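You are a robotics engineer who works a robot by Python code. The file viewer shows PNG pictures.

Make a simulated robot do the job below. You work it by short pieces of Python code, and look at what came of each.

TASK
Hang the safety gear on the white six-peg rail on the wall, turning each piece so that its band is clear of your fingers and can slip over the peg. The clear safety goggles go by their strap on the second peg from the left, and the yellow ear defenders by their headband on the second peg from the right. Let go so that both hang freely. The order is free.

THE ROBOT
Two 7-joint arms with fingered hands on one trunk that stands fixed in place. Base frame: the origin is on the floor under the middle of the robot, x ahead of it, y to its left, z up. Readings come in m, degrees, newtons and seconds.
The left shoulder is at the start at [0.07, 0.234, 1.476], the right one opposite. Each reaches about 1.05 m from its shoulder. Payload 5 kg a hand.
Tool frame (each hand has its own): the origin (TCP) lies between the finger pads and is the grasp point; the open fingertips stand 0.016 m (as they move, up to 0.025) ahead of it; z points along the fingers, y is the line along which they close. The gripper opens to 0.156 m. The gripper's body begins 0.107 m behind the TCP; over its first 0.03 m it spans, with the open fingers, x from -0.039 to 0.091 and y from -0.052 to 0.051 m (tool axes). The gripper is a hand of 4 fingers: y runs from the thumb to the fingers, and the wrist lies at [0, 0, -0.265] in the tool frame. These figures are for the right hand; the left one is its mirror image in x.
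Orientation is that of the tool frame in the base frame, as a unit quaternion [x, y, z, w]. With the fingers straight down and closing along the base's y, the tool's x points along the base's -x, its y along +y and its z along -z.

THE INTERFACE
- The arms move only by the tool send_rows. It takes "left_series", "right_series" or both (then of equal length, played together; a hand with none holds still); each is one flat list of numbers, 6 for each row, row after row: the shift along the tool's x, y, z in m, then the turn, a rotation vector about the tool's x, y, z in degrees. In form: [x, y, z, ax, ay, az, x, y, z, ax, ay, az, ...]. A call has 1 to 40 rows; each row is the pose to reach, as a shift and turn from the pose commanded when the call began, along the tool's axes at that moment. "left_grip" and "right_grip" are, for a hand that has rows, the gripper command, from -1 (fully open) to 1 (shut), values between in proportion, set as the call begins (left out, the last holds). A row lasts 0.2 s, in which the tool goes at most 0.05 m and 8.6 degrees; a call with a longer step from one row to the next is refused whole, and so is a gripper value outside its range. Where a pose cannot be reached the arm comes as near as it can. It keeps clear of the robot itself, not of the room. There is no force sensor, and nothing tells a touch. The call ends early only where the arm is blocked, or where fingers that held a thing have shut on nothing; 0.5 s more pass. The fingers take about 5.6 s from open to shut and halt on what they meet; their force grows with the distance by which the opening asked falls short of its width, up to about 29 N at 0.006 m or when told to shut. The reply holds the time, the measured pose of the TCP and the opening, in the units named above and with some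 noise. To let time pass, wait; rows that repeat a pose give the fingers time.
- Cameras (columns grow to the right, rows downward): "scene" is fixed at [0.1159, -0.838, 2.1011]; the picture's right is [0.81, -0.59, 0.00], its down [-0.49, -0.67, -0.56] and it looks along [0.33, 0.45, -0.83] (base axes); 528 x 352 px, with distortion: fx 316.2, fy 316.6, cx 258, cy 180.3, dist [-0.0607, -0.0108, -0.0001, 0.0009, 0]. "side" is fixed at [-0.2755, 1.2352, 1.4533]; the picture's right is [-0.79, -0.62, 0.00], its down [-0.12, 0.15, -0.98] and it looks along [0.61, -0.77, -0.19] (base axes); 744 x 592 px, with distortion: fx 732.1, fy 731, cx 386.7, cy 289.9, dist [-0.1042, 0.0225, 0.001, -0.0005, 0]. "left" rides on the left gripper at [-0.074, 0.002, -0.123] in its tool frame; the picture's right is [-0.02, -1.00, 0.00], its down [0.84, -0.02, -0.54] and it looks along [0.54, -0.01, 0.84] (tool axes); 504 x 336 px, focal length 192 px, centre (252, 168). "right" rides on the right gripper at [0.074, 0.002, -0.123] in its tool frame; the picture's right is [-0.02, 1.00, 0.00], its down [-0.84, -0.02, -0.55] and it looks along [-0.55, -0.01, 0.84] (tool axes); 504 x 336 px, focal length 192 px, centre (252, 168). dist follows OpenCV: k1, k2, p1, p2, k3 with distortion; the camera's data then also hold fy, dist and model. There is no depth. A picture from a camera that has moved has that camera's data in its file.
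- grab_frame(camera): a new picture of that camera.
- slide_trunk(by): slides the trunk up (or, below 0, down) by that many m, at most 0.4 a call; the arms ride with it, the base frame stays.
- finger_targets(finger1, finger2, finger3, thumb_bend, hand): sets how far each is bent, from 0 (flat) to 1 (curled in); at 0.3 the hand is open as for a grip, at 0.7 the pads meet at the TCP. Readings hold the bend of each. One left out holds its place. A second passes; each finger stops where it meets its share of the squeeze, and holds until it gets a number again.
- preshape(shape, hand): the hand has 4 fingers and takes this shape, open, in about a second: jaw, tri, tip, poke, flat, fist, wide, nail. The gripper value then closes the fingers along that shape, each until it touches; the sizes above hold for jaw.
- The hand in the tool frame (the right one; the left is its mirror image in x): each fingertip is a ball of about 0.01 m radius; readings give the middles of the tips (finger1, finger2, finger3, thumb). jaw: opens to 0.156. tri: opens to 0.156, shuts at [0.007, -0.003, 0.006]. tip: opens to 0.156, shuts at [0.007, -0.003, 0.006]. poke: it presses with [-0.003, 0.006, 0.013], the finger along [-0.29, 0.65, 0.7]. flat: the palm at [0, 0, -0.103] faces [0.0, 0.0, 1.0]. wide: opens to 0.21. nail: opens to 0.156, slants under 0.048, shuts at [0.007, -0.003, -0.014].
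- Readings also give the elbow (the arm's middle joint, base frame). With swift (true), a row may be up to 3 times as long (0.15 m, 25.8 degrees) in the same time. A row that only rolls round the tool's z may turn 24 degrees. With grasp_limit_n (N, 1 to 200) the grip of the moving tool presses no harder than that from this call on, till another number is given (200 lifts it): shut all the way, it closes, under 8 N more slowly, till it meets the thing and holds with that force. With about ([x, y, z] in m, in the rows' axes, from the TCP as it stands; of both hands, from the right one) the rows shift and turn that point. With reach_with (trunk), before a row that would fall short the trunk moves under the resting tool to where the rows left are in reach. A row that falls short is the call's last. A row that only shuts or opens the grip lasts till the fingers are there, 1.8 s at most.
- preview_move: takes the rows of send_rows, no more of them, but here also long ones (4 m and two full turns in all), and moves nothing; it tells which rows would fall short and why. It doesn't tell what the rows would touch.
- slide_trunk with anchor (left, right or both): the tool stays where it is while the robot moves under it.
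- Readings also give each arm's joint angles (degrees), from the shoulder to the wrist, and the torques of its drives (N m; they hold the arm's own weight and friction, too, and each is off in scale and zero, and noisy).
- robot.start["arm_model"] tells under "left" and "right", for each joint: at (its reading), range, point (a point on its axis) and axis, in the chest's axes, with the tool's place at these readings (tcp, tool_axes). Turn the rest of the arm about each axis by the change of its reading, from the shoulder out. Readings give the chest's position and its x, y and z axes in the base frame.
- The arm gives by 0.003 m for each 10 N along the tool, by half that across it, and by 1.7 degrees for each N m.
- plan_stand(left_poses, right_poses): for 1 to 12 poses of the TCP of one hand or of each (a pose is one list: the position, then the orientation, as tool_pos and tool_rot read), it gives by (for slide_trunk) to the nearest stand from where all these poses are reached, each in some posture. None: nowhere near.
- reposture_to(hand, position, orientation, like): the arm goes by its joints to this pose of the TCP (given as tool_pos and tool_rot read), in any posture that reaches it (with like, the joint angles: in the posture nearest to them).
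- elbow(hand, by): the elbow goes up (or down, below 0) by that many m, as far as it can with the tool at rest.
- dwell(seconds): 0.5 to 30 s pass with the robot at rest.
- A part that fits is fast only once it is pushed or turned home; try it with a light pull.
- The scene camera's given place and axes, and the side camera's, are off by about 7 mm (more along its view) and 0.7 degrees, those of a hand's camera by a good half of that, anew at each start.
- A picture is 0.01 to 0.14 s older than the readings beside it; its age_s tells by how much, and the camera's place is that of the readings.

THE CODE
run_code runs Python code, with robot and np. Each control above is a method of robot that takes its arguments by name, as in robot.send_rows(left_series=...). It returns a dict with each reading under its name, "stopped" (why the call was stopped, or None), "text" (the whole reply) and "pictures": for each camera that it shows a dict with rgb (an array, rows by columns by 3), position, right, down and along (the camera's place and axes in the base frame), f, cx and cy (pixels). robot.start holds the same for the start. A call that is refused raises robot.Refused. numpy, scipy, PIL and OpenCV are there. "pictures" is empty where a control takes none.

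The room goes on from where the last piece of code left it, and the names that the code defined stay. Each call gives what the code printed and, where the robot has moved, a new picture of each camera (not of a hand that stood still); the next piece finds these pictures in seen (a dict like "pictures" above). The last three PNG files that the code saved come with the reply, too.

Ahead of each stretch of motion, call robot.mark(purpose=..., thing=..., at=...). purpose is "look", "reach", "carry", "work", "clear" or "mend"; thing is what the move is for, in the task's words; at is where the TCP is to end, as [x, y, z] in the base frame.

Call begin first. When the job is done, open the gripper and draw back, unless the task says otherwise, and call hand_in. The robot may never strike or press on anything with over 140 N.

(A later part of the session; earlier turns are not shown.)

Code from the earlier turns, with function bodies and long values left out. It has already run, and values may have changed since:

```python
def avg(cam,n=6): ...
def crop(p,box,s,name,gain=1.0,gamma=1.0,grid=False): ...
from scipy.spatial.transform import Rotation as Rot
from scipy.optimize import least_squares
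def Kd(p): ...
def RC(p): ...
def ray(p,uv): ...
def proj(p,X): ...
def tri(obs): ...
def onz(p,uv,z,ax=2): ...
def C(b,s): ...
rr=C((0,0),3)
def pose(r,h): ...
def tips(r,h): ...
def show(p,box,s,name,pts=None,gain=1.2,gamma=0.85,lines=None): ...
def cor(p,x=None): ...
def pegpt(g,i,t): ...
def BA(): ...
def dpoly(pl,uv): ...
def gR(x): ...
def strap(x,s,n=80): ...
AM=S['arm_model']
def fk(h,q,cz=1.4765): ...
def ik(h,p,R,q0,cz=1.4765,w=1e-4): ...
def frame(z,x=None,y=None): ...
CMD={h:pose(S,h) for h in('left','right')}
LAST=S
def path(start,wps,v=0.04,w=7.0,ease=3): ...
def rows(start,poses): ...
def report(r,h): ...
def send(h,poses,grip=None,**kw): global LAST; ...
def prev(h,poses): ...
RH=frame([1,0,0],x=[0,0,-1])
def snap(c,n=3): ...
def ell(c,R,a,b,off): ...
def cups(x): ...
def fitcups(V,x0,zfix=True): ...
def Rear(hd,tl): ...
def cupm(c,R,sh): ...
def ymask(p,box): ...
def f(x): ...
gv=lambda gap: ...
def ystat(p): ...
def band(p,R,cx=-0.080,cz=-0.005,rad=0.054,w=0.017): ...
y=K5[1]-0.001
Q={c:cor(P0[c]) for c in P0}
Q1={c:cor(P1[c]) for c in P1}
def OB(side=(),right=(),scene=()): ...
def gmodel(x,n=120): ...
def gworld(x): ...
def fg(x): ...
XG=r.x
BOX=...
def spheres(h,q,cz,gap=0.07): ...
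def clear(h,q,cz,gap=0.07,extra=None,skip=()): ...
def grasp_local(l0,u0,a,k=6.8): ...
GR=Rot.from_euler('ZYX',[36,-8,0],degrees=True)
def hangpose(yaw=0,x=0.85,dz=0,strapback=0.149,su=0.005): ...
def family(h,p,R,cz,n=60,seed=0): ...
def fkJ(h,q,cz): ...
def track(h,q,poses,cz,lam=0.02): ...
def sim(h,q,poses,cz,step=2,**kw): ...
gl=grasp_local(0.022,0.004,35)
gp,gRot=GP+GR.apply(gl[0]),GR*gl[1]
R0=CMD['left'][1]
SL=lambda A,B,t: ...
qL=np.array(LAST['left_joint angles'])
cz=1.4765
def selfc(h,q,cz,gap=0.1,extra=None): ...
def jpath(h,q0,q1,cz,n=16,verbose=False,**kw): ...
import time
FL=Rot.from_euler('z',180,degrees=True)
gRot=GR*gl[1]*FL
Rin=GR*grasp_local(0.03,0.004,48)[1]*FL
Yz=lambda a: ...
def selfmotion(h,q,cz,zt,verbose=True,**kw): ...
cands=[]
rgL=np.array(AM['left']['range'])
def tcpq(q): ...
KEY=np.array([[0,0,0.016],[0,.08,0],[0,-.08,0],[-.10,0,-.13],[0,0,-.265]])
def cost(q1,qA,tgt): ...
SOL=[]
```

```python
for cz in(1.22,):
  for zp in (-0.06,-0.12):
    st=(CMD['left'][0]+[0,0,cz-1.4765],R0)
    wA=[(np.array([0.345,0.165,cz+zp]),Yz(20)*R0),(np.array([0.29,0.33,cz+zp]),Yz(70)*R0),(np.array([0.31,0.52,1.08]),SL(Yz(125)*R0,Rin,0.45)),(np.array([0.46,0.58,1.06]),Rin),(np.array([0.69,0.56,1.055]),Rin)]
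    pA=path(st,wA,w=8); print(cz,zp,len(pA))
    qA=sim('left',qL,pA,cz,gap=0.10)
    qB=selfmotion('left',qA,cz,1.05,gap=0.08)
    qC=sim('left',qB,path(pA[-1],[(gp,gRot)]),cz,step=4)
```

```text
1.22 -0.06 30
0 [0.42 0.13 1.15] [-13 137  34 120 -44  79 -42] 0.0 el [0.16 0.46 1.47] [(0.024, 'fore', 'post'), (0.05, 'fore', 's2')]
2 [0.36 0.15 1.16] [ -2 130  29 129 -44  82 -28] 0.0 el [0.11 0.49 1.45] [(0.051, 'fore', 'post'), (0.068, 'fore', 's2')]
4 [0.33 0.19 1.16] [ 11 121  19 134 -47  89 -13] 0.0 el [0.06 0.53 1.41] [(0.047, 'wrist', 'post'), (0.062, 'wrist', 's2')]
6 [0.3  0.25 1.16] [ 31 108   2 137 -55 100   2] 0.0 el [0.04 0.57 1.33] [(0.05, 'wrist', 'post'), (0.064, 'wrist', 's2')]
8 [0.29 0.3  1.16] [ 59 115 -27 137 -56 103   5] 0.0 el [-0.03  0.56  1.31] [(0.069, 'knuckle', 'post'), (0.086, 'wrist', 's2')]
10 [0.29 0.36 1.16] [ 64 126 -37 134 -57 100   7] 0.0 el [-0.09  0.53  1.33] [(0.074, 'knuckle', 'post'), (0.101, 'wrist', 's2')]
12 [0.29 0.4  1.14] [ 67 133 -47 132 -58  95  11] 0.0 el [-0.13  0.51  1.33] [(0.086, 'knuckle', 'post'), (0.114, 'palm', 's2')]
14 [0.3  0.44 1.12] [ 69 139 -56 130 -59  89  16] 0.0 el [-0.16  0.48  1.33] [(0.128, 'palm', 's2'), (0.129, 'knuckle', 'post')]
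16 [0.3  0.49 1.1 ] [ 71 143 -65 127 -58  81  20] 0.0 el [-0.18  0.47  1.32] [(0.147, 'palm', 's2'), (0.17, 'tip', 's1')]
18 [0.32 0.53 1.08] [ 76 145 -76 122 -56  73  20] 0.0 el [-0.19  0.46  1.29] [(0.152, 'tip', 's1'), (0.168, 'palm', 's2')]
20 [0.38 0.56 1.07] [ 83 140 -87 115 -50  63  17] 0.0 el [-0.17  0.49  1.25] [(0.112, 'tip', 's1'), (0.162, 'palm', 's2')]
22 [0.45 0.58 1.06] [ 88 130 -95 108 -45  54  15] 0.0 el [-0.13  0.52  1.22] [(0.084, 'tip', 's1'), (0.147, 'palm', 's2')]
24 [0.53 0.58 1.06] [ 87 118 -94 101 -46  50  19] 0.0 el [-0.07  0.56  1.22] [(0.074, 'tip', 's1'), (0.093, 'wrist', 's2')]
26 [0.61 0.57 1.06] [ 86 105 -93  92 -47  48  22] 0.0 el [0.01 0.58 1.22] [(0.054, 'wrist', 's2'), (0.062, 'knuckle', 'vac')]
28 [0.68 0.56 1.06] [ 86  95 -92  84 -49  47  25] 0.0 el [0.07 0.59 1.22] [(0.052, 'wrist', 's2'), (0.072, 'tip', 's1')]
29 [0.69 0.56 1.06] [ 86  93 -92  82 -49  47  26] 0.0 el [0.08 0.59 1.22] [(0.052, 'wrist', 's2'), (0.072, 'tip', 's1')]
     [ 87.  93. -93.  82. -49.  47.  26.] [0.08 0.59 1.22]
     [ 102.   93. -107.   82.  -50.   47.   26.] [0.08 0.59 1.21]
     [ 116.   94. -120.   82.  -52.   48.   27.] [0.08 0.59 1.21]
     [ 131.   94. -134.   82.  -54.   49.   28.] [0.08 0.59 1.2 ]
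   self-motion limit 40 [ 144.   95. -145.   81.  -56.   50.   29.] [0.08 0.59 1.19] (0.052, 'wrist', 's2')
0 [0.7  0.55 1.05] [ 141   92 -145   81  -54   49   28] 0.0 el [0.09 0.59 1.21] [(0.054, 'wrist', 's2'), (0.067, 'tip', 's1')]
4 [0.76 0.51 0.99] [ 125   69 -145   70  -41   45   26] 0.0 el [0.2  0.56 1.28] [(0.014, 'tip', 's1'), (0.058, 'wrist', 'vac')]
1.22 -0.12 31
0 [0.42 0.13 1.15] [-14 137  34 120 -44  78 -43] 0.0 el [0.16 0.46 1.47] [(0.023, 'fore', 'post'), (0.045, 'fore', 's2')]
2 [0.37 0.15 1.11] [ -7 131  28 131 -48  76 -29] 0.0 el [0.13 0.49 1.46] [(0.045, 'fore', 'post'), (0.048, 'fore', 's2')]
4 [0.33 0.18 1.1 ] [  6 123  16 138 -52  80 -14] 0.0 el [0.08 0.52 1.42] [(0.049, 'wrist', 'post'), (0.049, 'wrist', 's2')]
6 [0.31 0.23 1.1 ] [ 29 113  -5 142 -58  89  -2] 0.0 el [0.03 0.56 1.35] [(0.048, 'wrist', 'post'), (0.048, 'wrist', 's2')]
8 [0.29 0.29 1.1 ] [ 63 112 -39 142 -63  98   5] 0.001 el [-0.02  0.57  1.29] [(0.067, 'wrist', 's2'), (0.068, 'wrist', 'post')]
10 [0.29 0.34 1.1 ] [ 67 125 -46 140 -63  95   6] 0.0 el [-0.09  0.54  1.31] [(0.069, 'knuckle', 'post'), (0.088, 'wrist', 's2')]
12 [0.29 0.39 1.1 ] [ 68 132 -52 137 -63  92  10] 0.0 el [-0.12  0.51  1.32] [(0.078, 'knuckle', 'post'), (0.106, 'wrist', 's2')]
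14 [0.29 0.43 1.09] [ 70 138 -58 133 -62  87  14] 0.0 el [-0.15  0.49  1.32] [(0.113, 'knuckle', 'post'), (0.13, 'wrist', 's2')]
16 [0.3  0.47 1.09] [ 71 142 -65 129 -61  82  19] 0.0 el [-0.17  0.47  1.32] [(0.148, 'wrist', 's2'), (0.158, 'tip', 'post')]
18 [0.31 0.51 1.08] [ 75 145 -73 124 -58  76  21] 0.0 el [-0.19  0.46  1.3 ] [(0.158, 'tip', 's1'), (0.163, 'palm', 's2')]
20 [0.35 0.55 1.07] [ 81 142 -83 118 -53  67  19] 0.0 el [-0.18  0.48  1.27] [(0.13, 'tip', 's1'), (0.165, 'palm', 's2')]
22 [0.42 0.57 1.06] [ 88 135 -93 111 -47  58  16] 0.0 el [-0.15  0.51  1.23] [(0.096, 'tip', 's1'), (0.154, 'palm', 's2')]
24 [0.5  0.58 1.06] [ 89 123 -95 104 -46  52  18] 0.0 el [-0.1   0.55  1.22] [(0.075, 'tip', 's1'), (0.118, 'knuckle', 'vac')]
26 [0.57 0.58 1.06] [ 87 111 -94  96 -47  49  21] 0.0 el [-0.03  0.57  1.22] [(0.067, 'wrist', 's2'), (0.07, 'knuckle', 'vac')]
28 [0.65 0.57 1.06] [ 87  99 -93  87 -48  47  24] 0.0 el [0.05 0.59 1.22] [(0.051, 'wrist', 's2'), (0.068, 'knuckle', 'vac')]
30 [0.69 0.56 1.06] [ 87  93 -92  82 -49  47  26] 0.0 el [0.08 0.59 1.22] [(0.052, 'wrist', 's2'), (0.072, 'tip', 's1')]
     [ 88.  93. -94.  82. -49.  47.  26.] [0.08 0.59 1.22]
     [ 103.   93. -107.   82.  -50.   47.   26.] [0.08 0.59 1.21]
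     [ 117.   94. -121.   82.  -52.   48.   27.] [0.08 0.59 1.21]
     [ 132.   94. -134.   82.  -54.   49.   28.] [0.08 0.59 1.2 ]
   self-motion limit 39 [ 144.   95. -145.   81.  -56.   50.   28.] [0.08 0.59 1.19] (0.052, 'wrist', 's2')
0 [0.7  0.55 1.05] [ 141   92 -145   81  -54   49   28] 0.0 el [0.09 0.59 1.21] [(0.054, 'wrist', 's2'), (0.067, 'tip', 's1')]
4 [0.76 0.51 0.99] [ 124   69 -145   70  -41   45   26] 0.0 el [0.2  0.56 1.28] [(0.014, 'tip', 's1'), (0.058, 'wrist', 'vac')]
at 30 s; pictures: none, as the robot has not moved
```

```python
def bfk(h,Qs,cz):
    m=AM[h]; N=len(Qs); R=np.tile(np.eye(3),(N,1,1)); t=np.zeros((N,3)); pts=[]; axs=[]
    for i in range(7):
        p=np.array(m['point'][i]); ax=np.array(m['axis'][i]); ax=ax/np.linalg.norm(ax)
        pts.append(R@p+t); axs.append(R@ax)
        K=np.array([[0,-ax[2],ax[1]],[ax[2],0,-ax[0]],[-ax[1],ax[0],0]]); a=np.radians(Qs[:,i]-m['at'][i])[:,None,None]
        Ri=np.eye(3)+np.sin(a)*K+(1-np.cos(a))*(K@K)
        t=np.einsum('nij,nj->ni',R,p-Ri@p)+t; R=R@Ri
    off=np.array([0,0,cz]); return R@np.array(m['tcp'])+t+off,R@np.array(m['tool_axes']).T,np.stack(pts,1)+off,np.stack(axs,1)
def bsph(h,Qs,cz,obj,gap=0.04):
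    p,R,J,A=bfk(h,Qs,cz); fe=J[:,4]+A[:,4]*((J[:,5]-J[:,4])*A[:,4]).sum(1)[:,None]; Cs=[];rs=[]
    def seg(a,b,r,k):
        for t in np.linspace(0,1,k): Cs.append(a+(b-a)*t); rs.append(r)
    T=lambda v:p+R@np.array(v)
    seg(J[:,3],J[:,3],.085,1); seg(J[:,3],J[:,4],.06,3); seg(J[:,4],fe,.048,8); seg(fe,J[:,5],.052,2); seg(J[:,5],T([0,0,-.16]),.042,3)
    for v,r in [([0,0,-.125],.062),([-.078,0,-.13],.028)]+[([a*.022,b*.06,-.05],.015) for a in(1,-1) for b in(1,-1)]+[(o,.003) for o in obj]: Cs.append(T(v)); rs.append(r)
    return np.stack(Cs,1),np.array(rs),p,R,J,A
def sdbox(Cs,lo,hi):
    d=np.maximum(np.array(lo)-Cs,Cs-np.array(hi)); return np.linalg.norm(np.maximum(d,0),axis=-1)+np.minimum(d.max(-1),0)
GM=np.concatenate([v[::8] for v in gmodel(XG).values()])
TG=(gl[0],gl[1]*FL); OBJ=TG[1].inv().apply(GM-TG[0])
def tcp_for(gpose): return gpose[0]+gpose[1].apply(TG[0]),gpose[1]*TG[1]
def optpath(q0,keys,endpose,cz,N=22,marg=0.065,wn=0.25):
    K=np.array([q0]+keys,float); tt=np.linspace(0,len(K)-1,N+1); X0=np.array([np.interp(tt,np.arange(len(K)),K[:,j]) for j in range(7)]).T[1:]
    lo=np.tile(rgL[:,0]+8,N); hi=np.tile(rgL[:,1]-6,N)
    def f(x):
        Qs=np.r_[[q0],x.reshape(N,7)]; Cs,rs,p,R,J,A=bsph('left',Qs,cz,OBJ); res=[]
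        for n in('post','s1','s2','wall'):
            res.append(60*np.maximum(0,marg-(sdbox(Cs,*BOX[n])-rs).min(1)))
        for b in(([-.15,-.16,cz-.21],[.12,.16,cz+.11]),([-.35,-.1,0],[-.08,.1,1.7])):
            res.append(60*np.maximum(0,0.06-(sdbox(Cs,*b)-rs).min(1)))
        res.append(60*np.maximum(0,0.15-(np.linalg.norm(Cs-J[:,1:2],axis=-1)-rs).min(1)))
        dq=np.diff(Qs,axis=0); res+= [0.012*dq.ravel(),0.05*np.diff(dq,axis=0).ravel(),3*np.diff(p,axis=0).ravel()]
        Jm=np.concatenate([np.cross(A,p[:,None]-J),A],2).transpose(0,2,1); n=np.linalg.svd(Jm)[2][:,-1]
        s=np.sign((n[1:]*n[:-1]).sum(1))[:,None]; res.append(wn*np.abs(((n[:-1]+s*n[1:])/2*dq).sum(1)))
        res+=[100*(p[-1]-endpose[0]),30*Rot.from_matrix(R[-1]@endpose[1].as_matrix().T).as_rotvec()]
        return np.concatenate(res)
    r=least_squares(f,np.clip(X0.ravel(),lo+.1,hi-.1),bounds=(lo,hi),x_scale=10,max_nfev=40); print('cost',r.cost)
    return np.r_[[q0],r.x.reshape(N,7)]
cz=1.25; st=(CMD['left'][0]+[0,0,cz-1.4765],R0)
wA=[(np.array([0.345,0.16,cz-0.09]),Yz(20)*R0),(np.array([0.29,0.33,cz-0.10]),Yz(70)*R0),(np.array([0.33,0.52,1.08]),SL(Yz(125)*R0,Rin,0.4)),(np.array([0.48,0.57,1.06]),Rin),(np.array([0.69,0.56,1.055]),Rin),(gp,gRot),(gp+[0,0,0.025],gRot)]
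pA=path(st,wA,w=8); qA=sim('left',qL,pA,cz,gap=0.10,step=6)
qB=selfmotion('left',qA,cz,1.03,gap=0.04)
pOut=path(pA[-1],[(np.array([0.60,0.55,1.02]),gRot),(np.array([0.34,0.56,1.02]),gRot)])
qC=sim('left',qB,pOut,cz,gap=0.04,extra=OBJ,step=3)
preh=tcp_for(hangpose(-10,x=0.73,dz=0.03)); print(preh[0])
t0=time.time()
QP=optpath(qC,[[-35,30,40,135,-90,60,60],[0,20,0,120,-80,20,90],[45,-5,-40,80,-80,-55,120]],preh,cz); print(time.time()-t0)
for q in QP[::2]:
    p,R,J=fk('left',q,cz); print(q.round(0).astype(int),p.round(2),R.apply([0,0,1]).round(2),J[3].round(2),clear('left',q,cz,0.04,OBJ)[0],selfc('left',q,cz,0.04,OBJ))
```

```text
0 [0.42 0.13 1.18] [-14 137  34 120 -44  78 -42] 0.0 el [0.16 0.46 1.5 ] [(0.024, 'fore', 'post'), (0.07, 'fore', 's2')]
6 [0.3  0.24 1.15] [ 32 110  -5 140 -57  95   1] 0.0 el [0.04 0.57 1.37] [(0.05, 'wrist', 'post'), (0.062, 'wrist', 's2')]
12 [0.3  0.4  1.13] [ 62 137 -50 135 -59  87   8] 0.0 el [-0.13  0.49  1.38] [(0.083, 'knuckle', 'post'), (0.113, 'wrist', 's2')]
18 [0.34 0.53 1.08] [ 67 142 -76 122 -55  65  20] 0.0 el [-0.16  0.48  1.36] [(0.138, 'tip', 's1'), (0.146, 'palm', 's2')]
24 [0.55 0.57 1.06] [ 81 116 -94 101 -42  44  15] 0.0 el [-0.05  0.56  1.27] [(0.075, 'tip', 's1'), (0.081, 'wrist', 's2')]
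30 [0.76 0.52 1.  ] [ 82  77 -90  69 -60  50  31] 0.0 el [0.18 0.57 1.23] [(0.021, 'tip', 's1'), (0.051, 'wrist', 'vac')]
32 [0.76 0.51 1.02] [ 85  74 -90  67 -64  54  34] 0.0 el [0.2  0.56 1.24] [(0.037, 'tip', 's1'), (0.047, 'wrist', 's2')]
     [ 83.  74. -89.  67. -64.  55.  34.] [0.2  0.56 1.24]
     [ 72.  74. -73.  67. -70.  57.  35.] [0.2  0.56 1.22]
     [ 61.  72. -58.  67. -76.  60.  36.] [0.2  0.56 1.2 ]
     [ 51.  69. -43.  66. -82.  64.  37.] [0.2  0.55 1.18]
     [ 43.  65. -28.  66. -90.  69.  37.] [0.2  0.54 1.15]
     [  38.   58.  -14.   66. -100.   74.   36.] [0.21 0.53 1.12]
     [  36.   50.   -1.   67. -112.   81.   35.] [0.23 0.5  1.09]
     [  36.   42.   10.   68. -124.   87.   32.] [0.25 0.47 1.06]
     [  37.   33.   21.   69. -136.   93.   27.] [0.27 0.43 1.04]
     [  40.   24.   30.   71. -149.   98.   22.] [0.29 0.39 1.03]
   self-motion done 91 [  41.   23.   31.   71. -150.   99.   21.] [0.3  0.39 1.03] (0.041, 'tip', 's1')
0 [0.75 0.52 1.02] [  39   24   32   73 -149  100   21] 0.0 el [0.29 0.39 1.02] [(0.018, 'obj', 's1'), (0.046, 'wrist', 's2')]
3 [0.65 0.54 1.02] [  27   24   41   88 -143  108   20] 0.0 el [0.23 0.4  0.98] [(0.02, 'obj', 's1'), (0.044, 'wrist', 's2')]
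6 [0.53 0.55 1.02] [  11   26   52  102 -131  113   22] 0.0 el [0.15 0.41 0.95] [(0.02, 'obj', 's1'), (0.061, 'wrist', 's2')]
9 [0.42 0.56 1.02] [  -9   26   64  112 -114  113   23] 0.0 el [0.04 0.42 0.95] [(0.022, 'obj', 's1'), (0.094, 'obj', 'post')]
12 [0.34 0.56 1.02] [ -21   23   74  116 -105  113   20] 0.0 el [-0.03  0.4   0.96] [(0.062, 'obj', 's1'), (0.138, 'obj', 'post')]
[ 0.7218 -0.0256  1.0983]
cost 10.75252002220821
7.4503865242004395
[ -21   23   74  116 -105  113   20] [0.34 0.56 1.02] [ 0.55 -0.28 -0.79] [-0.03  0.4   0.96] (0.062, 'obj', 's1') 0.164
[ -8  37  83 115 -93 104  16] [0.38 0.59 1.25] [ 0.89 -0.16 -0.44] [0.04 0.47 0.99] (0.058, 'tip', 's2') 0.228
[  9  55  66 105 -79  73  43] [0.45 0.56 1.52] [ 0.94 -0.3   0.16] [0.11 0.54 1.08] (0.06, 'obj', 's2') 0.294
[-10  30  32 104 -83  60  70] [0.64 0.41 1.07] [ 0.83 -0.53 -0.2 ] [0.05 0.42 0.95] (0.052, 'obj', 'post') 0.187
[-42  12  23 129 -58  85  81] [0.34 0.16 1.07] [ 0.23 -0.96  0.15] [-0.13  0.32  0.98] (0.082, 'palm', 'post') 0.083
[-32  11  12 135 -48  76  92] [0.35 0.12 1.19] [ 0.15 -0.87  0.46] [-0.09  0.31  0.94] (0.071, 'wrist', 'post') 0.081
[-27   7  -6 132 -46  57 108] [0.42 0.07 1.22] [ 0.28 -0.7   0.65] [-0.06  0.27  0.92] (0.064, 'wrist', 'post') 0.061
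[-15   3 -17 126 -48  30 124] [0.55 0.03 1.23] [ 0.56 -0.55  0.62] [0.01 0.25 0.9 ] (0.079, 'wrist', 'post') 0.051
[ -1   3 -26 119 -53   0 132] [0.65 0.   1.22] [ 0.8  -0.4   0.44] [0.09 0.24 0.9 ] (0.035, 'obj', 'pegs') 0.053
[ 11   4 -35 112 -54 -29 123] [ 0.72 -0.02  1.2 ] [ 0.95 -0.22  0.24] [0.17 0.24 0.91] (-0.003, 'obj', 'pegs') 0.051
[ 19  -2 -42 102 -55 -55 102] [ 0.74 -0.03  1.15] [ 1.    0.04 -0.  ] [0.21 0.2  0.93] (0.005, 'obj', 'pegs') 0.037
[ 24 -10 -47  90 -63 -81  79] [ 0.72 -0.03  1.1 ] [ 0.9   0.4  -0.16] [0.23 0.15 0.95] (0.046, 'obj', 'pegs') 0.031
at 30 s; pictures: none, as the robot has not moved
```

```python
def swing(R,znew):
    z=R.apply([0,0,1]); zn=np.array(znew,float); zn/=np.linalg.norm(zn); ax=np.cross(z,zn); s=np.linalg.norm(ax)
    return Rot.from_rotvec(ax/max(s,1e-9)*np.arctan2(s,z@zn))*R
def mkw(R,spec):
    out=[]
    for p,z,roll in spec:
        R=swing(R,z)*Rot.from_euler('z',roll,degrees=True); out.append((np.array(p,float),R))
    return out
def evalp(q,poses,cz,step=3,verbose=True):
    tr=track('left',q,poses,cz); Qs=np.array([t[0] for t in tr]); Cs,rs,p,R,J,A=bsph('left',Qs,cz,OBJ)
    env={n:(sdbox(Cs,*BOX[n])-rs).min(1) for n in('post','s1','s2','pegs')}
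    sf=(sdbox(Cs,[-.15,-.16,cz-.21],[.12,.16,cz+.11])-rs).min(1)
    if verbose:
        for i in list(range(0,len(poses),step))+[len(poses)-1]: print(i,poses[i][0].round(2),Qs[i].round(0).astype(int),round(tr[i][1],3),'el',J[i,3].round(2),'wr',J[i,5].round(2),{n:round(float(v[i]),3) for n,v in env.items()},round(sf[i],3))
        print('min',{n:round(float(v.min()),3) for n,v in env.items()},sf.min().round(3))
    return Qs,env,sf,max(t[1] for t in tr)
qB=selfmotion('left',qA,cz,1.11,gap=0.04,verbose=False)
W=mkw(gRot,[([0.58,0.545,1.02],gRot.apply([0,0,1]),0),([0.36,0.53,1.02],[0.45,-0.55,-0.7],-15),([0.33,0.28,0.97],[0.15,-0.88,-0.45],-45),([0.43,0.02,1.0],[0.45,-0.88,-0.15],-40),([0.63,-0.05,1.07],[0.95,-0.25,-0.1],-15)])
print(np.degrees((W[-1][1].inv()*preh[1]).as_rotvec()))
pO=path(pA[-1],W+[preh],w=8); print(len(pO))
_=evalp(qB,pO,cz)
```

```text
self-motion done 54 [  37.   55.   -9.   67. -105.   77.   36.] [0.22 0.52 1.1 ] (0.041, 'tip', 's1')
[-12.9694  36.2979  16.2956]
39
0 [0.75 0.52 1.02] [  34   57   -7   69 -103   77   36] 0.0 el [0.21 0.53 1.1 ] wr [0.61 0.59 1.23] {'post': 0.175, 's1': 0.018, 's2': 0.049, 'pegs': 0.324} 0.29
3 [0.65 0.54 1.02] [  0  65  18  85 -93  75  37] 0.0 el [0.1  0.56 1.11] wr [0.5  0.61 1.23] {'post': 0.109, 's1': 0.02, 's2': 0.048, 'pegs': 0.373} 0.311
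6 [0.53 0.54 1.02] [-22  51  48 100 -96  86  35] 0.0 el [0.01 0.52 1.06] wr [0.39 0.62 1.23] {'post': 0.064, 's1': 0.02, 's2': 0.066, 'pegs': 0.434} 0.278
9 [0.41 0.54 1.02] [-31  39  62 107 -90  98  34] 0.0 el [-0.05  0.48  1.02] wr [0.28 0.65 1.22] {'post': 0.077, 's1': 0.036, 's2': 0.148, 'pegs': 0.501} 0.232
12 [0.35 0.5  1.01] [-34  33  63 107 -80 108  46] 0.0 el [-0.07  0.45  1.01] wr [0.25 0.67 1.19] {'post': 0.085, 's1': 0.065, 's2': 0.197, 'pegs': 0.52} 0.207
15 [0.33 0.39 0.98] [-37  30  52 114 -76 107  68] 0.0 el [-0.09  0.43  1.  ] wr [0.28 0.6  1.14] {'post': 0.041, 's1': 0.068, 's2': 0.207, 'pegs': 0.473} 0.187
18 [0.33 0.27 0.97] [-39  23  40 122 -75 100  89] 0.0 el [-0.11  0.39  0.99] wr [0.29 0.51 1.09] {'post': 0.059, 's1': 0.068, 's2': 0.239, 'pegs': 0.427} 0.153
21 [0.35 0.16 0.98] [-39  16  26 130 -80  87 106] 0.0 el [-0.12  0.34  0.97] wr [0.29 0.4  1.06] {'post': 0.068, 's1': 0.085, 's2': 0.263, 'pegs': 0.369} 0.111
24 [0.4  0.05 0.99] [-36   8  10 133 -91  71 123] 0.0 el [-0.11  0.29  0.95] wr [0.31 0.29 1.04] {'post': 0.086, 's1': 0.089, 's2': 0.272, 'pegs': 0.3} 0.073
27 [ 0.49 -0.01  1.02] [ -32   -3   -3  134 -113   53  145] 0.0 el [-0.09  0.22  0.93] wr [0.32 0.19 1.05] {'post': 0.097, 's1': 0.104, 's2': 0.272, 'pegs': 0.211} 0.034
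30 [ 0.58 -0.04  1.05] [ -28  -21  -14  131 -148   37  162] 0.0 el [-0.06  0.1   0.95] wr [0.35 0.08 1.08] {'post': 0.155, 's1': 0.171, 's2': 0.295, 'pegs': 0.132} 0.006
33 [ 0.67 -0.05  1.08] [ -18  -21  -13  119 -157   17  169] 0.075 el [-0.    0.1   0.93] wr [0.4  0.03 1.05] {'post': 0.171, 's1': 0.178, 's2': 0.273, 'pegs': 0.083} 0.025
36 [ 0.71 -0.03  1.1 ] [ -11  -21   -9  111 -157    7  169] 0.176 el [0.04 0.1  0.92] wr [0.45 0.04 1.02] {'post': 0.161, 's1': 0.164, 's2': 0.245, 'pegs': 0.061} 0.032
38 [ 0.72 -0.03  1.1 ] [  -9  -21   -7  108 -157    4  169] 0.208 el [0.05 0.1  0.92] wr [0.46 0.04 1.01] {'post': 0.156, 's1': 0.157, 's2': 0.235, 'pegs': 0.063} 0.033
min {'post': 0.039, 's1': 0.018, 's2': 0.047, 'pegs': 0.061} 0.006
at 30 s; pictures: none, as the robot has not moved
```

```python
cz=1.30; st=(CMD['left'][0]+[0,0,cz-1.4765],R0)
wA=[(np.array([0.345,0.16,cz-0.10]),Yz(20)*R0),(np.array([0.29,0.33,cz-0.11]),Yz(70)*R0),(np.array([0.33,0.52,1.10]),SL(Yz(125)*R0,Rin,0.4)),(np.array([0.48,0.57,1.06]),Rin),(np.array([0.69,0.56,1.055]),Rin),(gp,gRot),(gp+[0,0,0.025],gRot)]
pA=path(st,wA,w=8); qA=sim('left',qL,pA,cz,gap=0.10,step=3)
qB=selfmotion('left',qA,cz,1.16,gap=0.04,verbose=False)
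W=mkw(gRot,[([0.58,0.55,1.02],gRot.apply([0,0,1]),0),([0.35,0.54,1.02],[0.45,-0.55,-0.7],-12),([0.31,0.29,1.0],[0.15,-0.90,-0.40],-40),([0.40,0.04,1.05],[0.35,-0.93,-0.05],-35)])
pO=path(pA[-1],W,w=8); Qs,*_=evalp(qB,pO,cz)
preh=tcp_for(hangpose(-10,x=0.735,dz=0.03))
for qs in([30,-8,-45,85,-65,-75,90],[40,0,-65,85,-50,-80,100]):
    qe,e=ik('left',*preh,np.array(qs,float),cz); print(qe.round(0),e)
    for t in np.linspace(0,1,7):
        q=Qs[-1]+(qe-Qs[-1])*t; p,R,J=fk('left',q,cz); print('  ',q.round(0).astype(int),p.round(2),R.apply([0,0,1]).round(2),J[3].round(2),J[5].round(2),clear('left',q,cz,0.04,OBJ)[0])
```

```text
0 [0.42 0.13 1.23] [-14 137  34 120 -44  78 -42] 0.0 el [0.16 0.46 1.55] [(0.024, 'fore', 'post'), (0.091, 'knuckle', 's2')]
3 [0.34 0.16 1.2 ] [  1 127  23 135 -48  79 -19] 0.0 el [0.1  0.51 1.52] [(0.057, 'fore', 'post'), (0.085, 'cam', 's2')]
6 [0.31 0.24 1.19] [ 32 111  -6 141 -58  93   0] 0.0 el [0.03 0.56 1.42] [(0.05, 'wrist', 'post'), (0.065, 'cam', 's2')]
9 [0.29 0.33 1.19] [ 58 129 -37 141 -57  91   1] 0.0 el [-0.09  0.52  1.43] [(0.069, 'knuckle', 'post'), (0.101, 'palm', 's2')]
12 [0.3  0.4  1.17] [ 60 138 -51 136 -60  84   8] 0.0 el [-0.13  0.49  1.44] [(0.082, 'knuckle', 'post'), (0.103, 'palm', 's2')]
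15 [0.31 0.47 1.13] [ 61 142 -64 130 -60  74  16] 0.0 el [-0.15  0.47  1.44] [(0.114, 'palm', 's2'), (0.148, 'tip', 'post')]
18 [0.34 0.53 1.09] [ 65 141 -80 122 -56  61  18] 0.0 el [-0.16  0.48  1.41] [(0.136, 'palm', 's2'), (0.153, 'tip', 's1')]
21 [0.43 0.56 1.07] [ 80 132 -99 112 -43  47   8] 0.0 el [-0.14  0.52  1.33] [(0.1, 'tip', 's1'), (0.141, 'palm', 's2')]
24 [0.55 0.57 1.06] [  83  114 -102  101  -40   40   10] 0.0 el [-0.05  0.57  1.31] [(0.075, 'tip', 's1'), (0.081, 'wrist', 's2')]
27 [0.67 0.56 1.06] [  83   96 -100   86  -40   38   15] 0.0 el [0.07 0.59 1.29] [(0.05, 'wrist', 's2'), (0.073, 'knuckle', 'vac')]
30 [0.76 0.52 1.  ] [  85   76 -102   68  -53   44   26] 0.0 el [0.19 0.57 1.28] [(0.021, 'tip', 's1'), (0.053, 'wrist', 'vac')]
32 [0.76 0.51 1.02] [  88   74 -102   67  -57   48   29] 0.0 el [0.2  0.56 1.29] [(0.037, 'tip', 's1'), (0.047, 'wrist', 's2')]
   self-motion done 57 [ 34.  58. -15.  65. -99.  70.  34.] [0.21 0.53 1.16] (0.041, 'tip', 's1')
0 [0.75 0.52 1.02] [ 31  59 -13  68 -97  69  34] 0.0 el [0.19 0.53 1.16] wr [0.61 0.59 1.23] {'post': 0.175, 's1': 0.018, 's2': 0.049, 'pegs': 0.324} 0.294
3 [0.65 0.54 1.02] [ -8  71  13  83 -84  63  34] 0.0 el [0.09 0.57 1.19] wr [0.51 0.62 1.23] {'post': 0.113, 's1': 0.02, 's2': 0.048, 'pegs': 0.375} 0.324
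6 [0.54 0.55 1.02] [-32  54  46  98 -91  75  32] 0.0 el [-0.01  0.53  1.13] wr [0.39 0.63 1.23] {'post': 0.069, 's1': 0.02, 's2': 0.065, 'pegs': 0.436} 0.288
9 [0.42 0.55 1.02] [-42  40  60 105 -86  87  27] 0.0 el [-0.08  0.48  1.1 ] wr [0.29 0.66 1.22] {'post': 0.082, 's1': 0.034, 's2': 0.145, 'pegs': 0.504} 0.238
12 [0.34 0.51 1.02] [-46  34  62 103 -75  98  32] 0.0 el [-0.12  0.46  1.1 ] wr [0.23 0.68 1.19] {'post': 0.11, 's1': 0.08, 's2': 0.207, 'pegs': 0.542} 0.211
15 [0.32 0.4  1.01] [-48  32  53 111 -69  99  52] 0.0 el [-0.13  0.44  1.1 ] wr [0.26 0.62 1.15] {'post': 0.067, 's1': 0.098, 's2': 0.211, 'pegs': 0.497} 0.194
18 [0.31 0.29 1.  ] [-50  29  40 119 -67  94  70] 0.0 el [-0.14  0.42  1.09] wr [0.27 0.53 1.11] {'post': 0.072, 's1': 0.101, 's2': 0.236, 'pegs': 0.452} 0.143
21 [0.33 0.17 1.01] [-48  25  25 126 -67  81  87] 0.0 el [-0.14  0.4   1.07] wr [0.28 0.43 1.07] {'post': 0.083, 's1': 0.112, 's2': 0.248, 'pegs': 0.395} 0.137
24 [0.38 0.07 1.04] [-41  22   9 130 -72  65 103] 0.0 el [-0.12  0.37  1.03] wr [0.3  0.32 1.06] {'post': 0.093, 's1': 0.109, 's2': 0.255, 'pegs': 0.322} 0.123
26 [0.4  0.04 1.05] [-39  20   4 130 -76  59 109] 0.0 el [-0.11  0.36  1.02] wr [0.31 0.29 1.06] {'post': 0.092, 's1': 0.101, 's2': 0.25, 'pegs': 0.297} 0.123
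min {'post': 0.065, 's1': 0.018, 's2': 0.048, 'pegs': 0.297} 0.118
[ 23.  -7. -48.  86. -64. -79.  85.] 2.3213895521504163e-05
   [-39  20   4 130 -76  59 109] [0.4  0.04 1.05] [ 0.35 -0.93 -0.05] [-0.11  0.36  1.02] [0.31 0.29 1.06] (0.094, 'wrist', 'post')
   [-28  15  -5 123 -74  36 105] [0.52 0.05 1.06] [ 0.66 -0.75  0.09] [-0.06  0.32  0.99] [0.35 0.25 1.04] (0.065, 'wrist', 'post')
   [-18  11 -14 115 -72  13 101] [0.62 0.06 1.07] [ 0.86 -0.5   0.14] [-0.01  0.29  0.96] [0.4  0.19 1.03] (0.074, 'wrist', 'post')
   [ -8   6 -22 108 -70 -10  97] [0.69 0.05 1.07] [ 0.97 -0.24  0.09] [0.05 0.26 0.95] [0.44 0.11 1.04] (0.054, 'obj', 'pegs')
   [  2   2 -31 101 -68 -33  93] [0.74 0.03 1.07] [ 1.   -0.02 -0.  ] [0.11 0.23 0.95] [0.47 0.03 1.07] (0.026, 'obj', 'pegs')
   [ 12  -3 -40  93 -66 -56  89] [0.75 0.   1.07] [ 0.98  0.19 -0.1 ] [0.17 0.2  0.96] [ 0.49 -0.05  1.1 ] (0.017, 'obj', 'pegs')
   [ 23  -7 -48  86 -64 -79  85] [ 0.73 -0.03  1.1 ] [ 0.9   0.4  -0.16] [0.22 0.16 0.99] [ 0.49 -0.13  1.14] (0.041, 'obj', 'pegs')
[ 35.   3. -63.  88. -48. -90.  92.] 3.556882036452409e-05
   [-39  20   4 130 -76  59 109] [0.4  0.04 1.05] [ 0.35 -0.93 -0.05] [-0.11  0.36  1.02] [0.31 0.29 1.06] (0.094, 'wrist', 'post')
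   [-26  17  -7 123 -71  34 106] [0.53 0.04 1.08] [ 0.64 -0.76  0.13] [-0.05  0.33  0.98] [0.36 0.24 1.05] (0.063, 'wrist', 'post')
   [-14  14 -18 116 -66  10 104] [0.63 0.03 1.1 ] [ 0.83 -0.52  0.18] [0.02 0.31 0.96] [0.41 0.17 1.05] (0.079, 'obj', 'pegs')
   [ -2  12 -29 109 -62 -15 101] [0.7  0.02 1.1 ] [ 0.95 -0.3   0.11] [0.09 0.29 0.95] [0.45 0.09 1.07] (0.03, 'obj', 'pegs')
   [ 11   9 -40 102 -57 -40  98] [ 0.74 -0.01  1.09] [ 1.   -0.09 -0.02] [0.16 0.27 0.96] [0.47 0.01 1.09] (0.01, 'obj', 'pegs')
   [ 23   6 -51  95 -52 -65  95] [ 0.75 -0.03  1.08] [ 0.98  0.13 -0.14] [0.23 0.24 0.98] [ 0.49 -0.06  1.12] (0.01, 'obj', 'pegs')
   [ 35   3 -63  88 -48 -90  92] [ 0.73 -0.03  1.1 ] [ 0.9   0.4  -0.16] [0.28 0.22 1.02] [ 0.49 -0.13  1.14] (0.041, 'obj', 'pegs')
at 30 s; pictures: none, as the robot has not moved
```

```python
park=(np.array([0.66,-0.46,1.32]),Yz(25)*RH)
ps=path(CMD['right'],[(np.array([0.755,y-0.002,1.088]),RH),park])
q=sim('right',np.array(LAST['right_joint angles']),ps,1.4765,gap=0.156); print(clear('right',q,1.30,0.156))
robot.mark(purpose='clear',thing='yellow ear defenders',at=[float(x) for x in park[0]])
r=send('right',ps)
print('after slide',clear('right',np.array(r['right_joint angles']),1.30,0.156))
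P7={c:snap(c,2) for c in ['side','right','scene']}; Q7={c:cor(P7[c]) for c in P7}
show(Q7['side'],(370,210,480,330),7,'b.png',gain=1.3,gamma=0.8)
show(Q7['scene'],(280,100,380,200),8,'c.png',gain=1.3,gamma=0.8)
```

```text
0 [ 0.84 -0.3   1.08] [  68   47 -119   71  -55  -53   66] 0.0 el [ 0.3  -0.47  1.36] [(0.001, 'knuckle', 'ear'), (0.046, 'tip', 'wall')]
2 [ 0.78 -0.3   1.09] [  67   55 -120   83  -56  -58   62] 0.0 el [ 0.27 -0.5   1.37] [(0.016, 'tip', 'ear'), (0.046, 'wrist', 'cab')]
4 [ 0.71 -0.32  1.11] [  70   66 -122   96  -62  -58   61] 0.0 el [ 0.22 -0.54  1.4 ] [(0.064, 'wrist', 'cab'), (0.073, 'tip', 'ear')]
6 [ 0.68 -0.36  1.17] [  77   81 -122  103  -76  -47   69] 0.0 el [ 0.15 -0.58  1.44] [(0.093, 'tip', 'pegs'), (0.1, 'cam', 'cab')]
8 [ 0.67 -0.4   1.23] [  84   93 -117  105 -101  -32   91] 0.0 el [ 0.08 -0.59  1.46] [(0.115, 'tip', 'pegs'), (0.138, 'tip', 'ear')]
10 [ 0.66 -0.44  1.29] [  83  101 -102  105 -137  -25  130] 0.0 el [ 0.03 -0.58  1.47] [(0.144, 'tip', 'pegs'), (0.162, 'tip', 'ear')]
12 [ 0.66 -0.46  1.32] [  79  103  -93  104 -151  -27  147] 0.0 el [ 0.03 -0.58  1.48] [(0.166, 'tip', 'pegs'), (0.178, 'tip', 'ear')]
[(0.068, 'cam', 'cab'), (0.151, 'tip', 'pegs'), (0.161, 'tip', 'ear')]
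stopped None t 33.1 pos [ 0.6597 -0.4599  1.3197] err mm [-0.3  0.1 -0.3] rot err [ 0.2   0.21 -0.07]
 gap 0.1562 bend [0.3, 0.3, 0.3, 0.3] q [77.7, 102.6, -92.4, 104.2, -150.9, -27.2, 147.2] elbow [0.0228, -0.5828, 1.4834] chest 1.476
 tq [11.69, 4.28, 19.57, -0.14, 1.4, -0.77, -0.16]
after slide [(0.068, 'cam', 'cab'), (0.151, 'tip', 'pegs'), (0.161, 'tip', 'ear')]
at 33 s; pictures: scene, right, side, b.png, c.png
```

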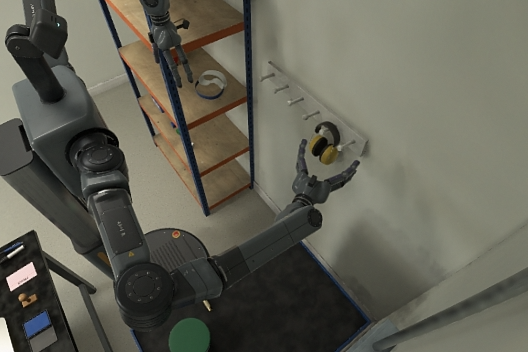

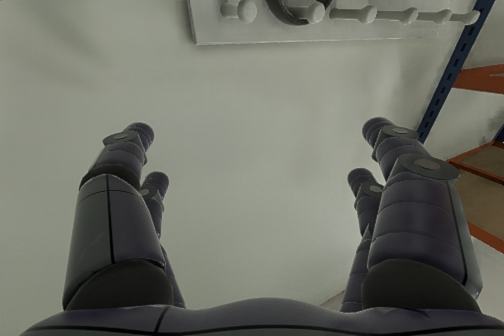

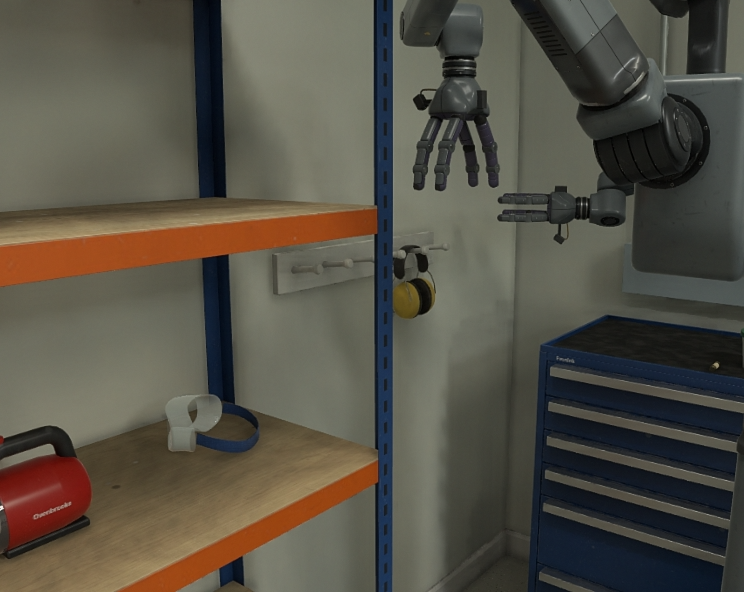

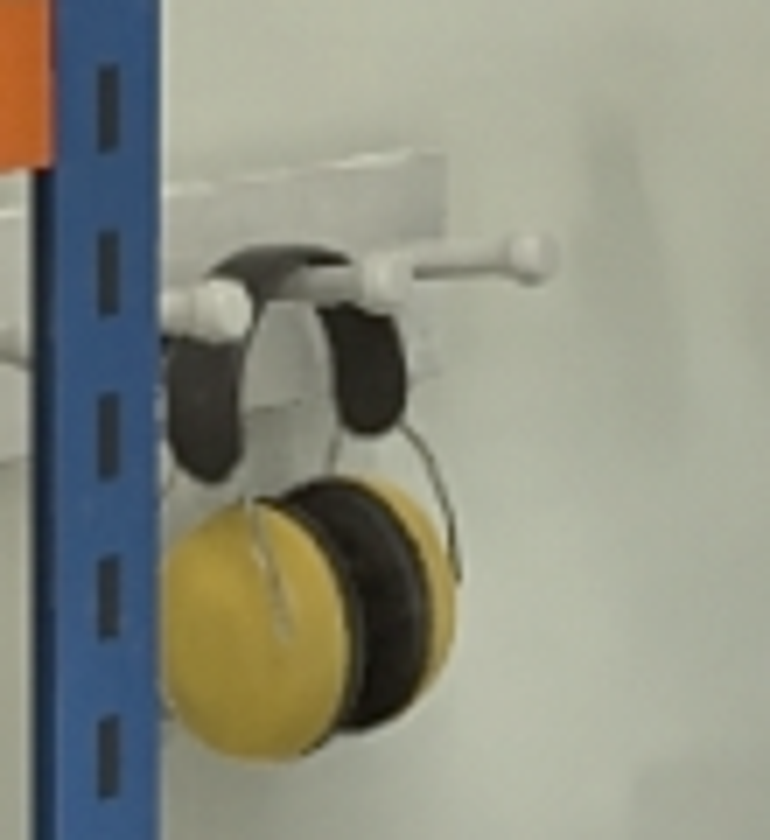

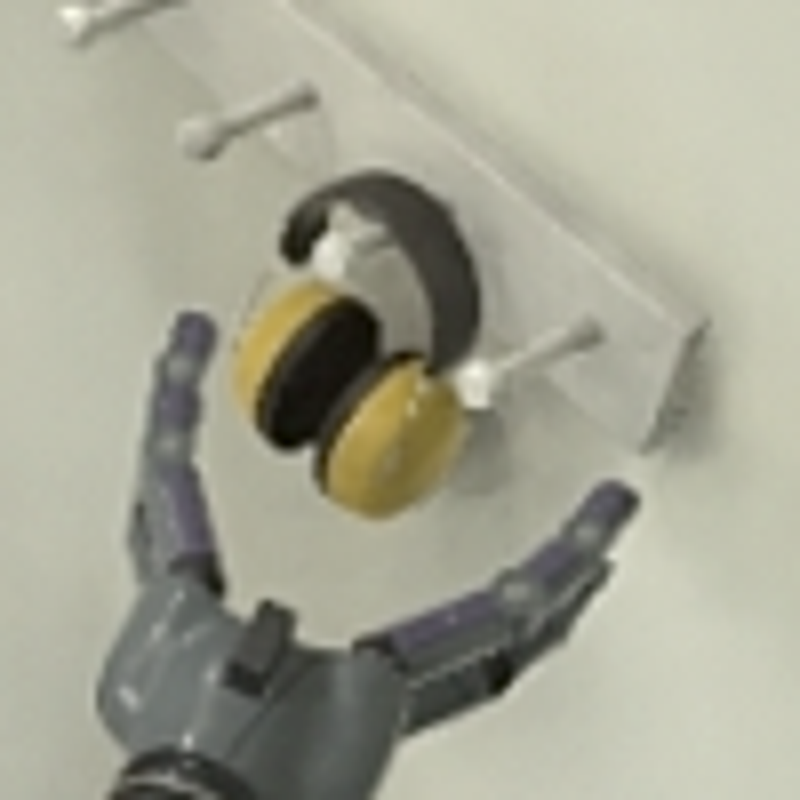

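```python
print(tri([(Q['scene'],(189.5,338)),(Q['left'],rr(1402,625))]))
print(proj(Q1['right'],tri([(Q['scene'],(189.5,338)),(Q['left'],rr(1402,625))])[0]))
show(Q['left'],(424,160,504,260),9,'a.png',gain=1.4,gamma=0.7)
show(Q7['scene'],(100,230,300,352),5,'b.png',gain=1.4,gamma=0.7)
show(Q1['right'],(384,60,504,260),5,'c.png',gain=1.4,gamma=0.7)
```

```text
(array([ 0.0391, -0.6081,  1.0623]), [array([ 6.3, -1. ]), array([-4.5,  4.2])])
[[612.8358 181.7105]]
at 33 s; pictures: a.png, b.png, c.png
```

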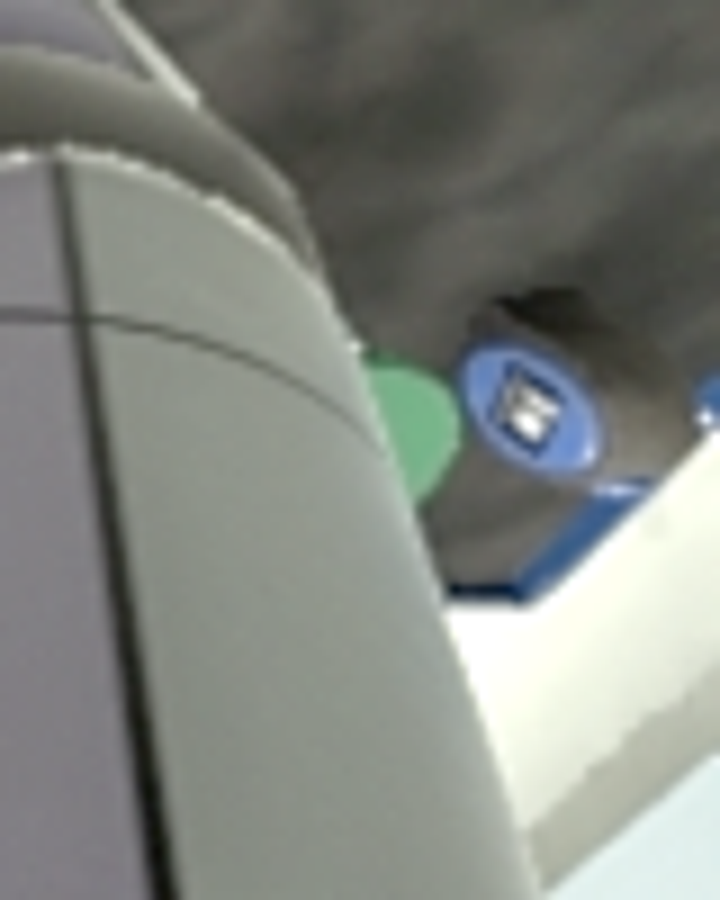

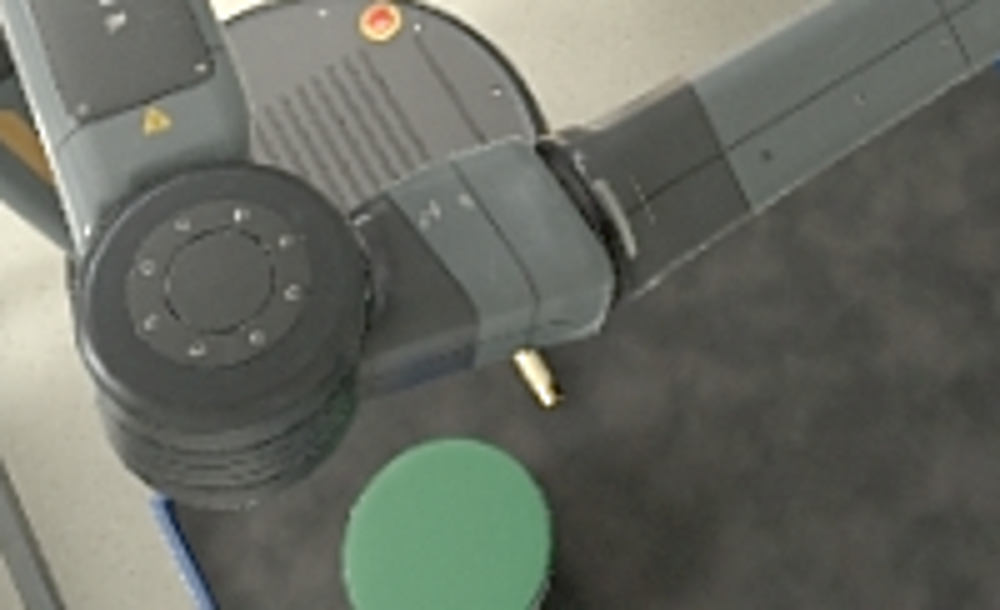

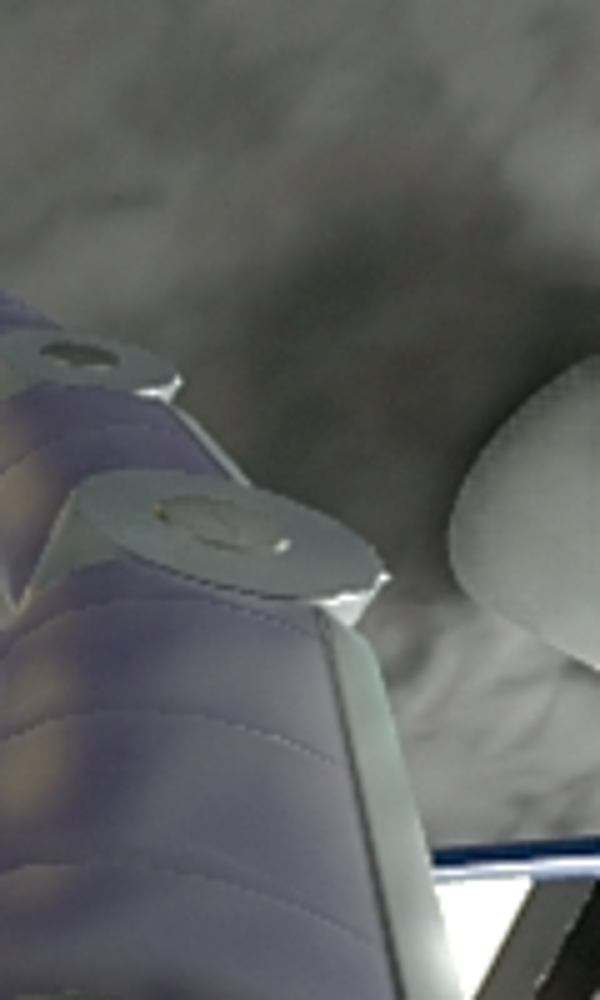

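```python
for x_ in(0.66,0.70): print('vac handle',onz(Q['side'],(50,427),x_,0),'nose',onz(Q['side'],(91,490),x_,0))
robot.mark(purpose='reach',thing='clear safety goggles',at=[float(x) for x in gp])
r=robot.slide_trunk(by=-0.176); LAST=r
cz=r['chest position'][2]; dz=cz-1.4762
CMD['left']=(CMD['left'][0]+[0,0,dz],CMD['left'][1]); CMD['right']=(CMD['right'][0]+[0,0,dz],CMD['right'][1]); report(r,'left')
qL=np.array(r['left_joint angles'])
wA=[(np.array([0.34,0.155,cz-0.09]),Yz(20)*R0),(np.array([0.285,0.33,cz-0.10]),Yz(70)*R0),(np.array([0.34,0.51,1.10]),SL(Yz(125)*R0,Rin,0.45)),(np.array([0.48,0.555,1.06]),Rin),(np.array([0.655,0.555,1.055]),Rin)]
pA=path(CMD['left'],wA,w=8); qA=sim('left',qL,pA,cz,gap=0.10,step=2)
_=prev('left',pA)
```

```text
vac handle [0.66   0.793  1.0908] nose [0.66   0.7419 0.9787]
vac handle [0.7    0.774  1.0754] nose [0.7    0.7207 0.9585]
stopped None t 35.9 pos [0.4342 0.1288 1.2346] err mm [0.3 0.  1.8] rot err [0. 0. 0.]
 gap 0.1559 bend [0.3, 0.3, 0.3, 0.3] q [-15.1, 137.7, 35.0, 117.9, -44.0, 78.9, -45.3] elbow [0.1664, 0.4545, 1.5569] chest 1.3002
 tq [13.54, 4.61, 8.97, -7.44, 1.13, -0.02, 0.07]
0 [0.42 0.13 1.23] [-14 137  34 120 -44  78 -42] 0.0 el [0.16 0.46 1.56] [(0.025, 'fore', 'post'), (0.091, 'knuckle', 's2')]
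2 [0.36 0.14 1.21] [ -4 131  29 131 -45  79 -28] 0.0 el [0.12 0.49 1.54] [(0.056, 'fore', 'post'), (0.11, 'cam', 's2')]
4 [0.32 0.18 1.21] [  8 123  19 137 -48  83 -12] 0.0 el [0.07 0.52 1.5 ] [(0.06, 'wrist', 'post'), (0.076, 'cam', 's2')]
6 [0.3  0.23 1.21] [ 30 110  -1 141 -56  94   1] 0.0 el [0.04 0.56 1.42] [(0.054, 'wrist', 'post'), (0.069, 'cam', 's2')]
8 [0.29 0.29 1.2 ] [ 57 121 -30 141 -56  95   2] 0.0 el [-0.05  0.54  1.41] [(0.076, 'knuckle', 'post'), (0.098, 'cam', 's2')]
10 [0.29 0.35 1.2 ] [ 62 131 -41 139 -58  92   3] 0.0 el [-0.11  0.51  1.42] [(0.075, 'knuckle', 'post'), (0.105, 'palm', 's2')]
12 [0.29 0.4  1.18] [ 63 137 -50 136 -59  87   8] 0.0 el [-0.13  0.49  1.43] [(0.081, 'knuckle', 'post'), (0.105, 'palm', 's2')]
14 [0.3  0.43 1.16] [ 63 141 -58 133 -60  80  13] 0.0 el [-0.15  0.48  1.43] [(0.108, 'palm', 's2'), (0.115, 'knuckle', 'post')]
16 [0.32 0.47 1.13] [ 64 142 -67 130 -60  72  18] 0.0 el [-0.16  0.47  1.43] [(0.116, 'palm', 's2'), (0.154, 'tip', 'post')]
18 [0.34 0.51 1.1 ] [ 67 141 -78 125 -58  62  21] 0.0 el [-0.16  0.48  1.41] [(0.129, 'palm', 's2'), (0.158, 'tip', 's1')]
20 [0.39 0.54 1.08] [ 74 137 -91 119 -51  52  15] 0.0 el [-0.16  0.5   1.36] [(0.118, 'tip', 's1'), (0.137, 'palm', 's2')]
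22 [0.46 0.55 1.06] [  84  129 -103  111  -43   43    8] 0.0 el [-0.13  0.53  1.31] [(0.084, 'tip', 's1'), (0.14, 'palm', 's2')]
24 [0.54 0.56 1.06] [  85  116 -103  104  -42   39   11] 0.0 el [-0.06  0.56  1.3 ] [(0.074, 'tip', 's1'), (0.088, 'wrist', 's2')]
26 [0.62 0.56 1.06] [  85  104 -102   94  -41   38   14] 0.0 el [0.02 0.58 1.3 ] [(0.052, 'wrist', 's2'), (0.072, 'tip', 's1')]
28 [0.66 0.56 1.06] [  85   98 -102   88  -41   38   15] 0.0 el [0.05 0.59 1.3 ] [(0.051, 'wrist', 's2'), (0.072, 'tip', 's1')]
every row is in reach
left fingertips at the last pose, as now bent (base frame): [[0.603, 0.489, 1.024], [0.624, 0.47, 1.058], [0.715, 0.619, 1.081], [0.694, 0.637, 1.047]]
at 36 s; pictures: scene, right, left, side
```

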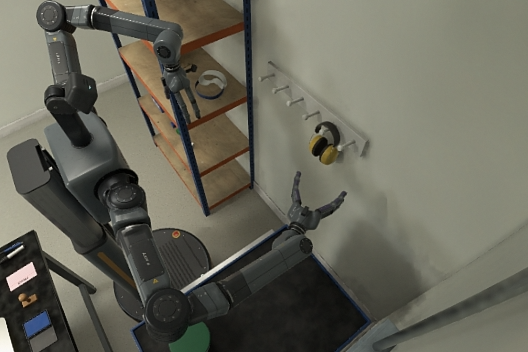

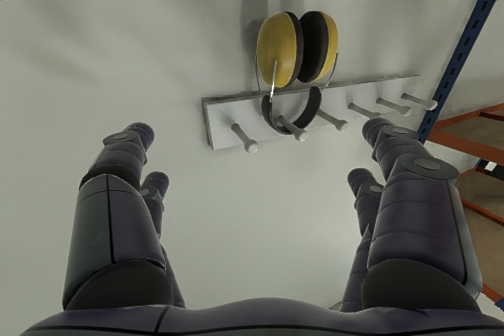

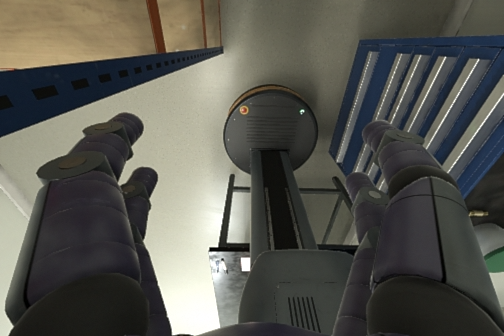

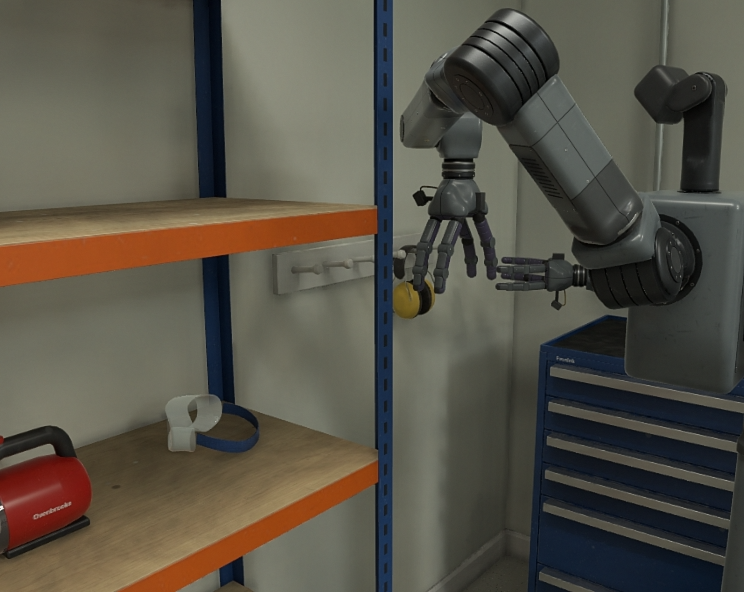

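```python
r=send('left',pA,grip=gv(0.072))
print(clear('left',np.array(r['left_joint angles']),r['chest position'][2]), r['left_fingertips'])
P8={c:snap(c,3) for c in ['side','left','scene']}; Q8={c:cor(P8[c]) for c in P8}; r8=r
L=list(gworld(XG).values())
show(Q8['left'],(0,0,504,336),3,'a.png',gain=1.1,gamma=0.8,lines=L,pts=tips(r,'left'))
```

```text
stopped None t 43.2 pos [0.6557 0.5555 1.0555] err mm [0.7 0.5 0.5] rot err [ 0.15  0.14 -0.2 ]
 gap 0.072 bend [0.52, 0.52, 0.52, 0.51] q [88.4, 97.8, -104.4, 87.9, -42.3, 38.8, 16.3] elbow [0.0537, 0.5843, 1.2899] chest 1.2972
 tq [10.58, 0.18, 15.67, 1.38, 1.45, -0.55, 0.02]
[(0.049, 'wrist', 's2'), (0.074, 'tip', 's1'), (0.086, 'knuckle', 'vac')] [[-0.0218, 0.045, 0.006], [0.0219, 0.0447, 0.0066], [0.0219, -0.0446, 0.0059], [-0.0223, -0.0451, 0.0058]]
at 43 s; pictures: scene, right, left, side, a.png
```

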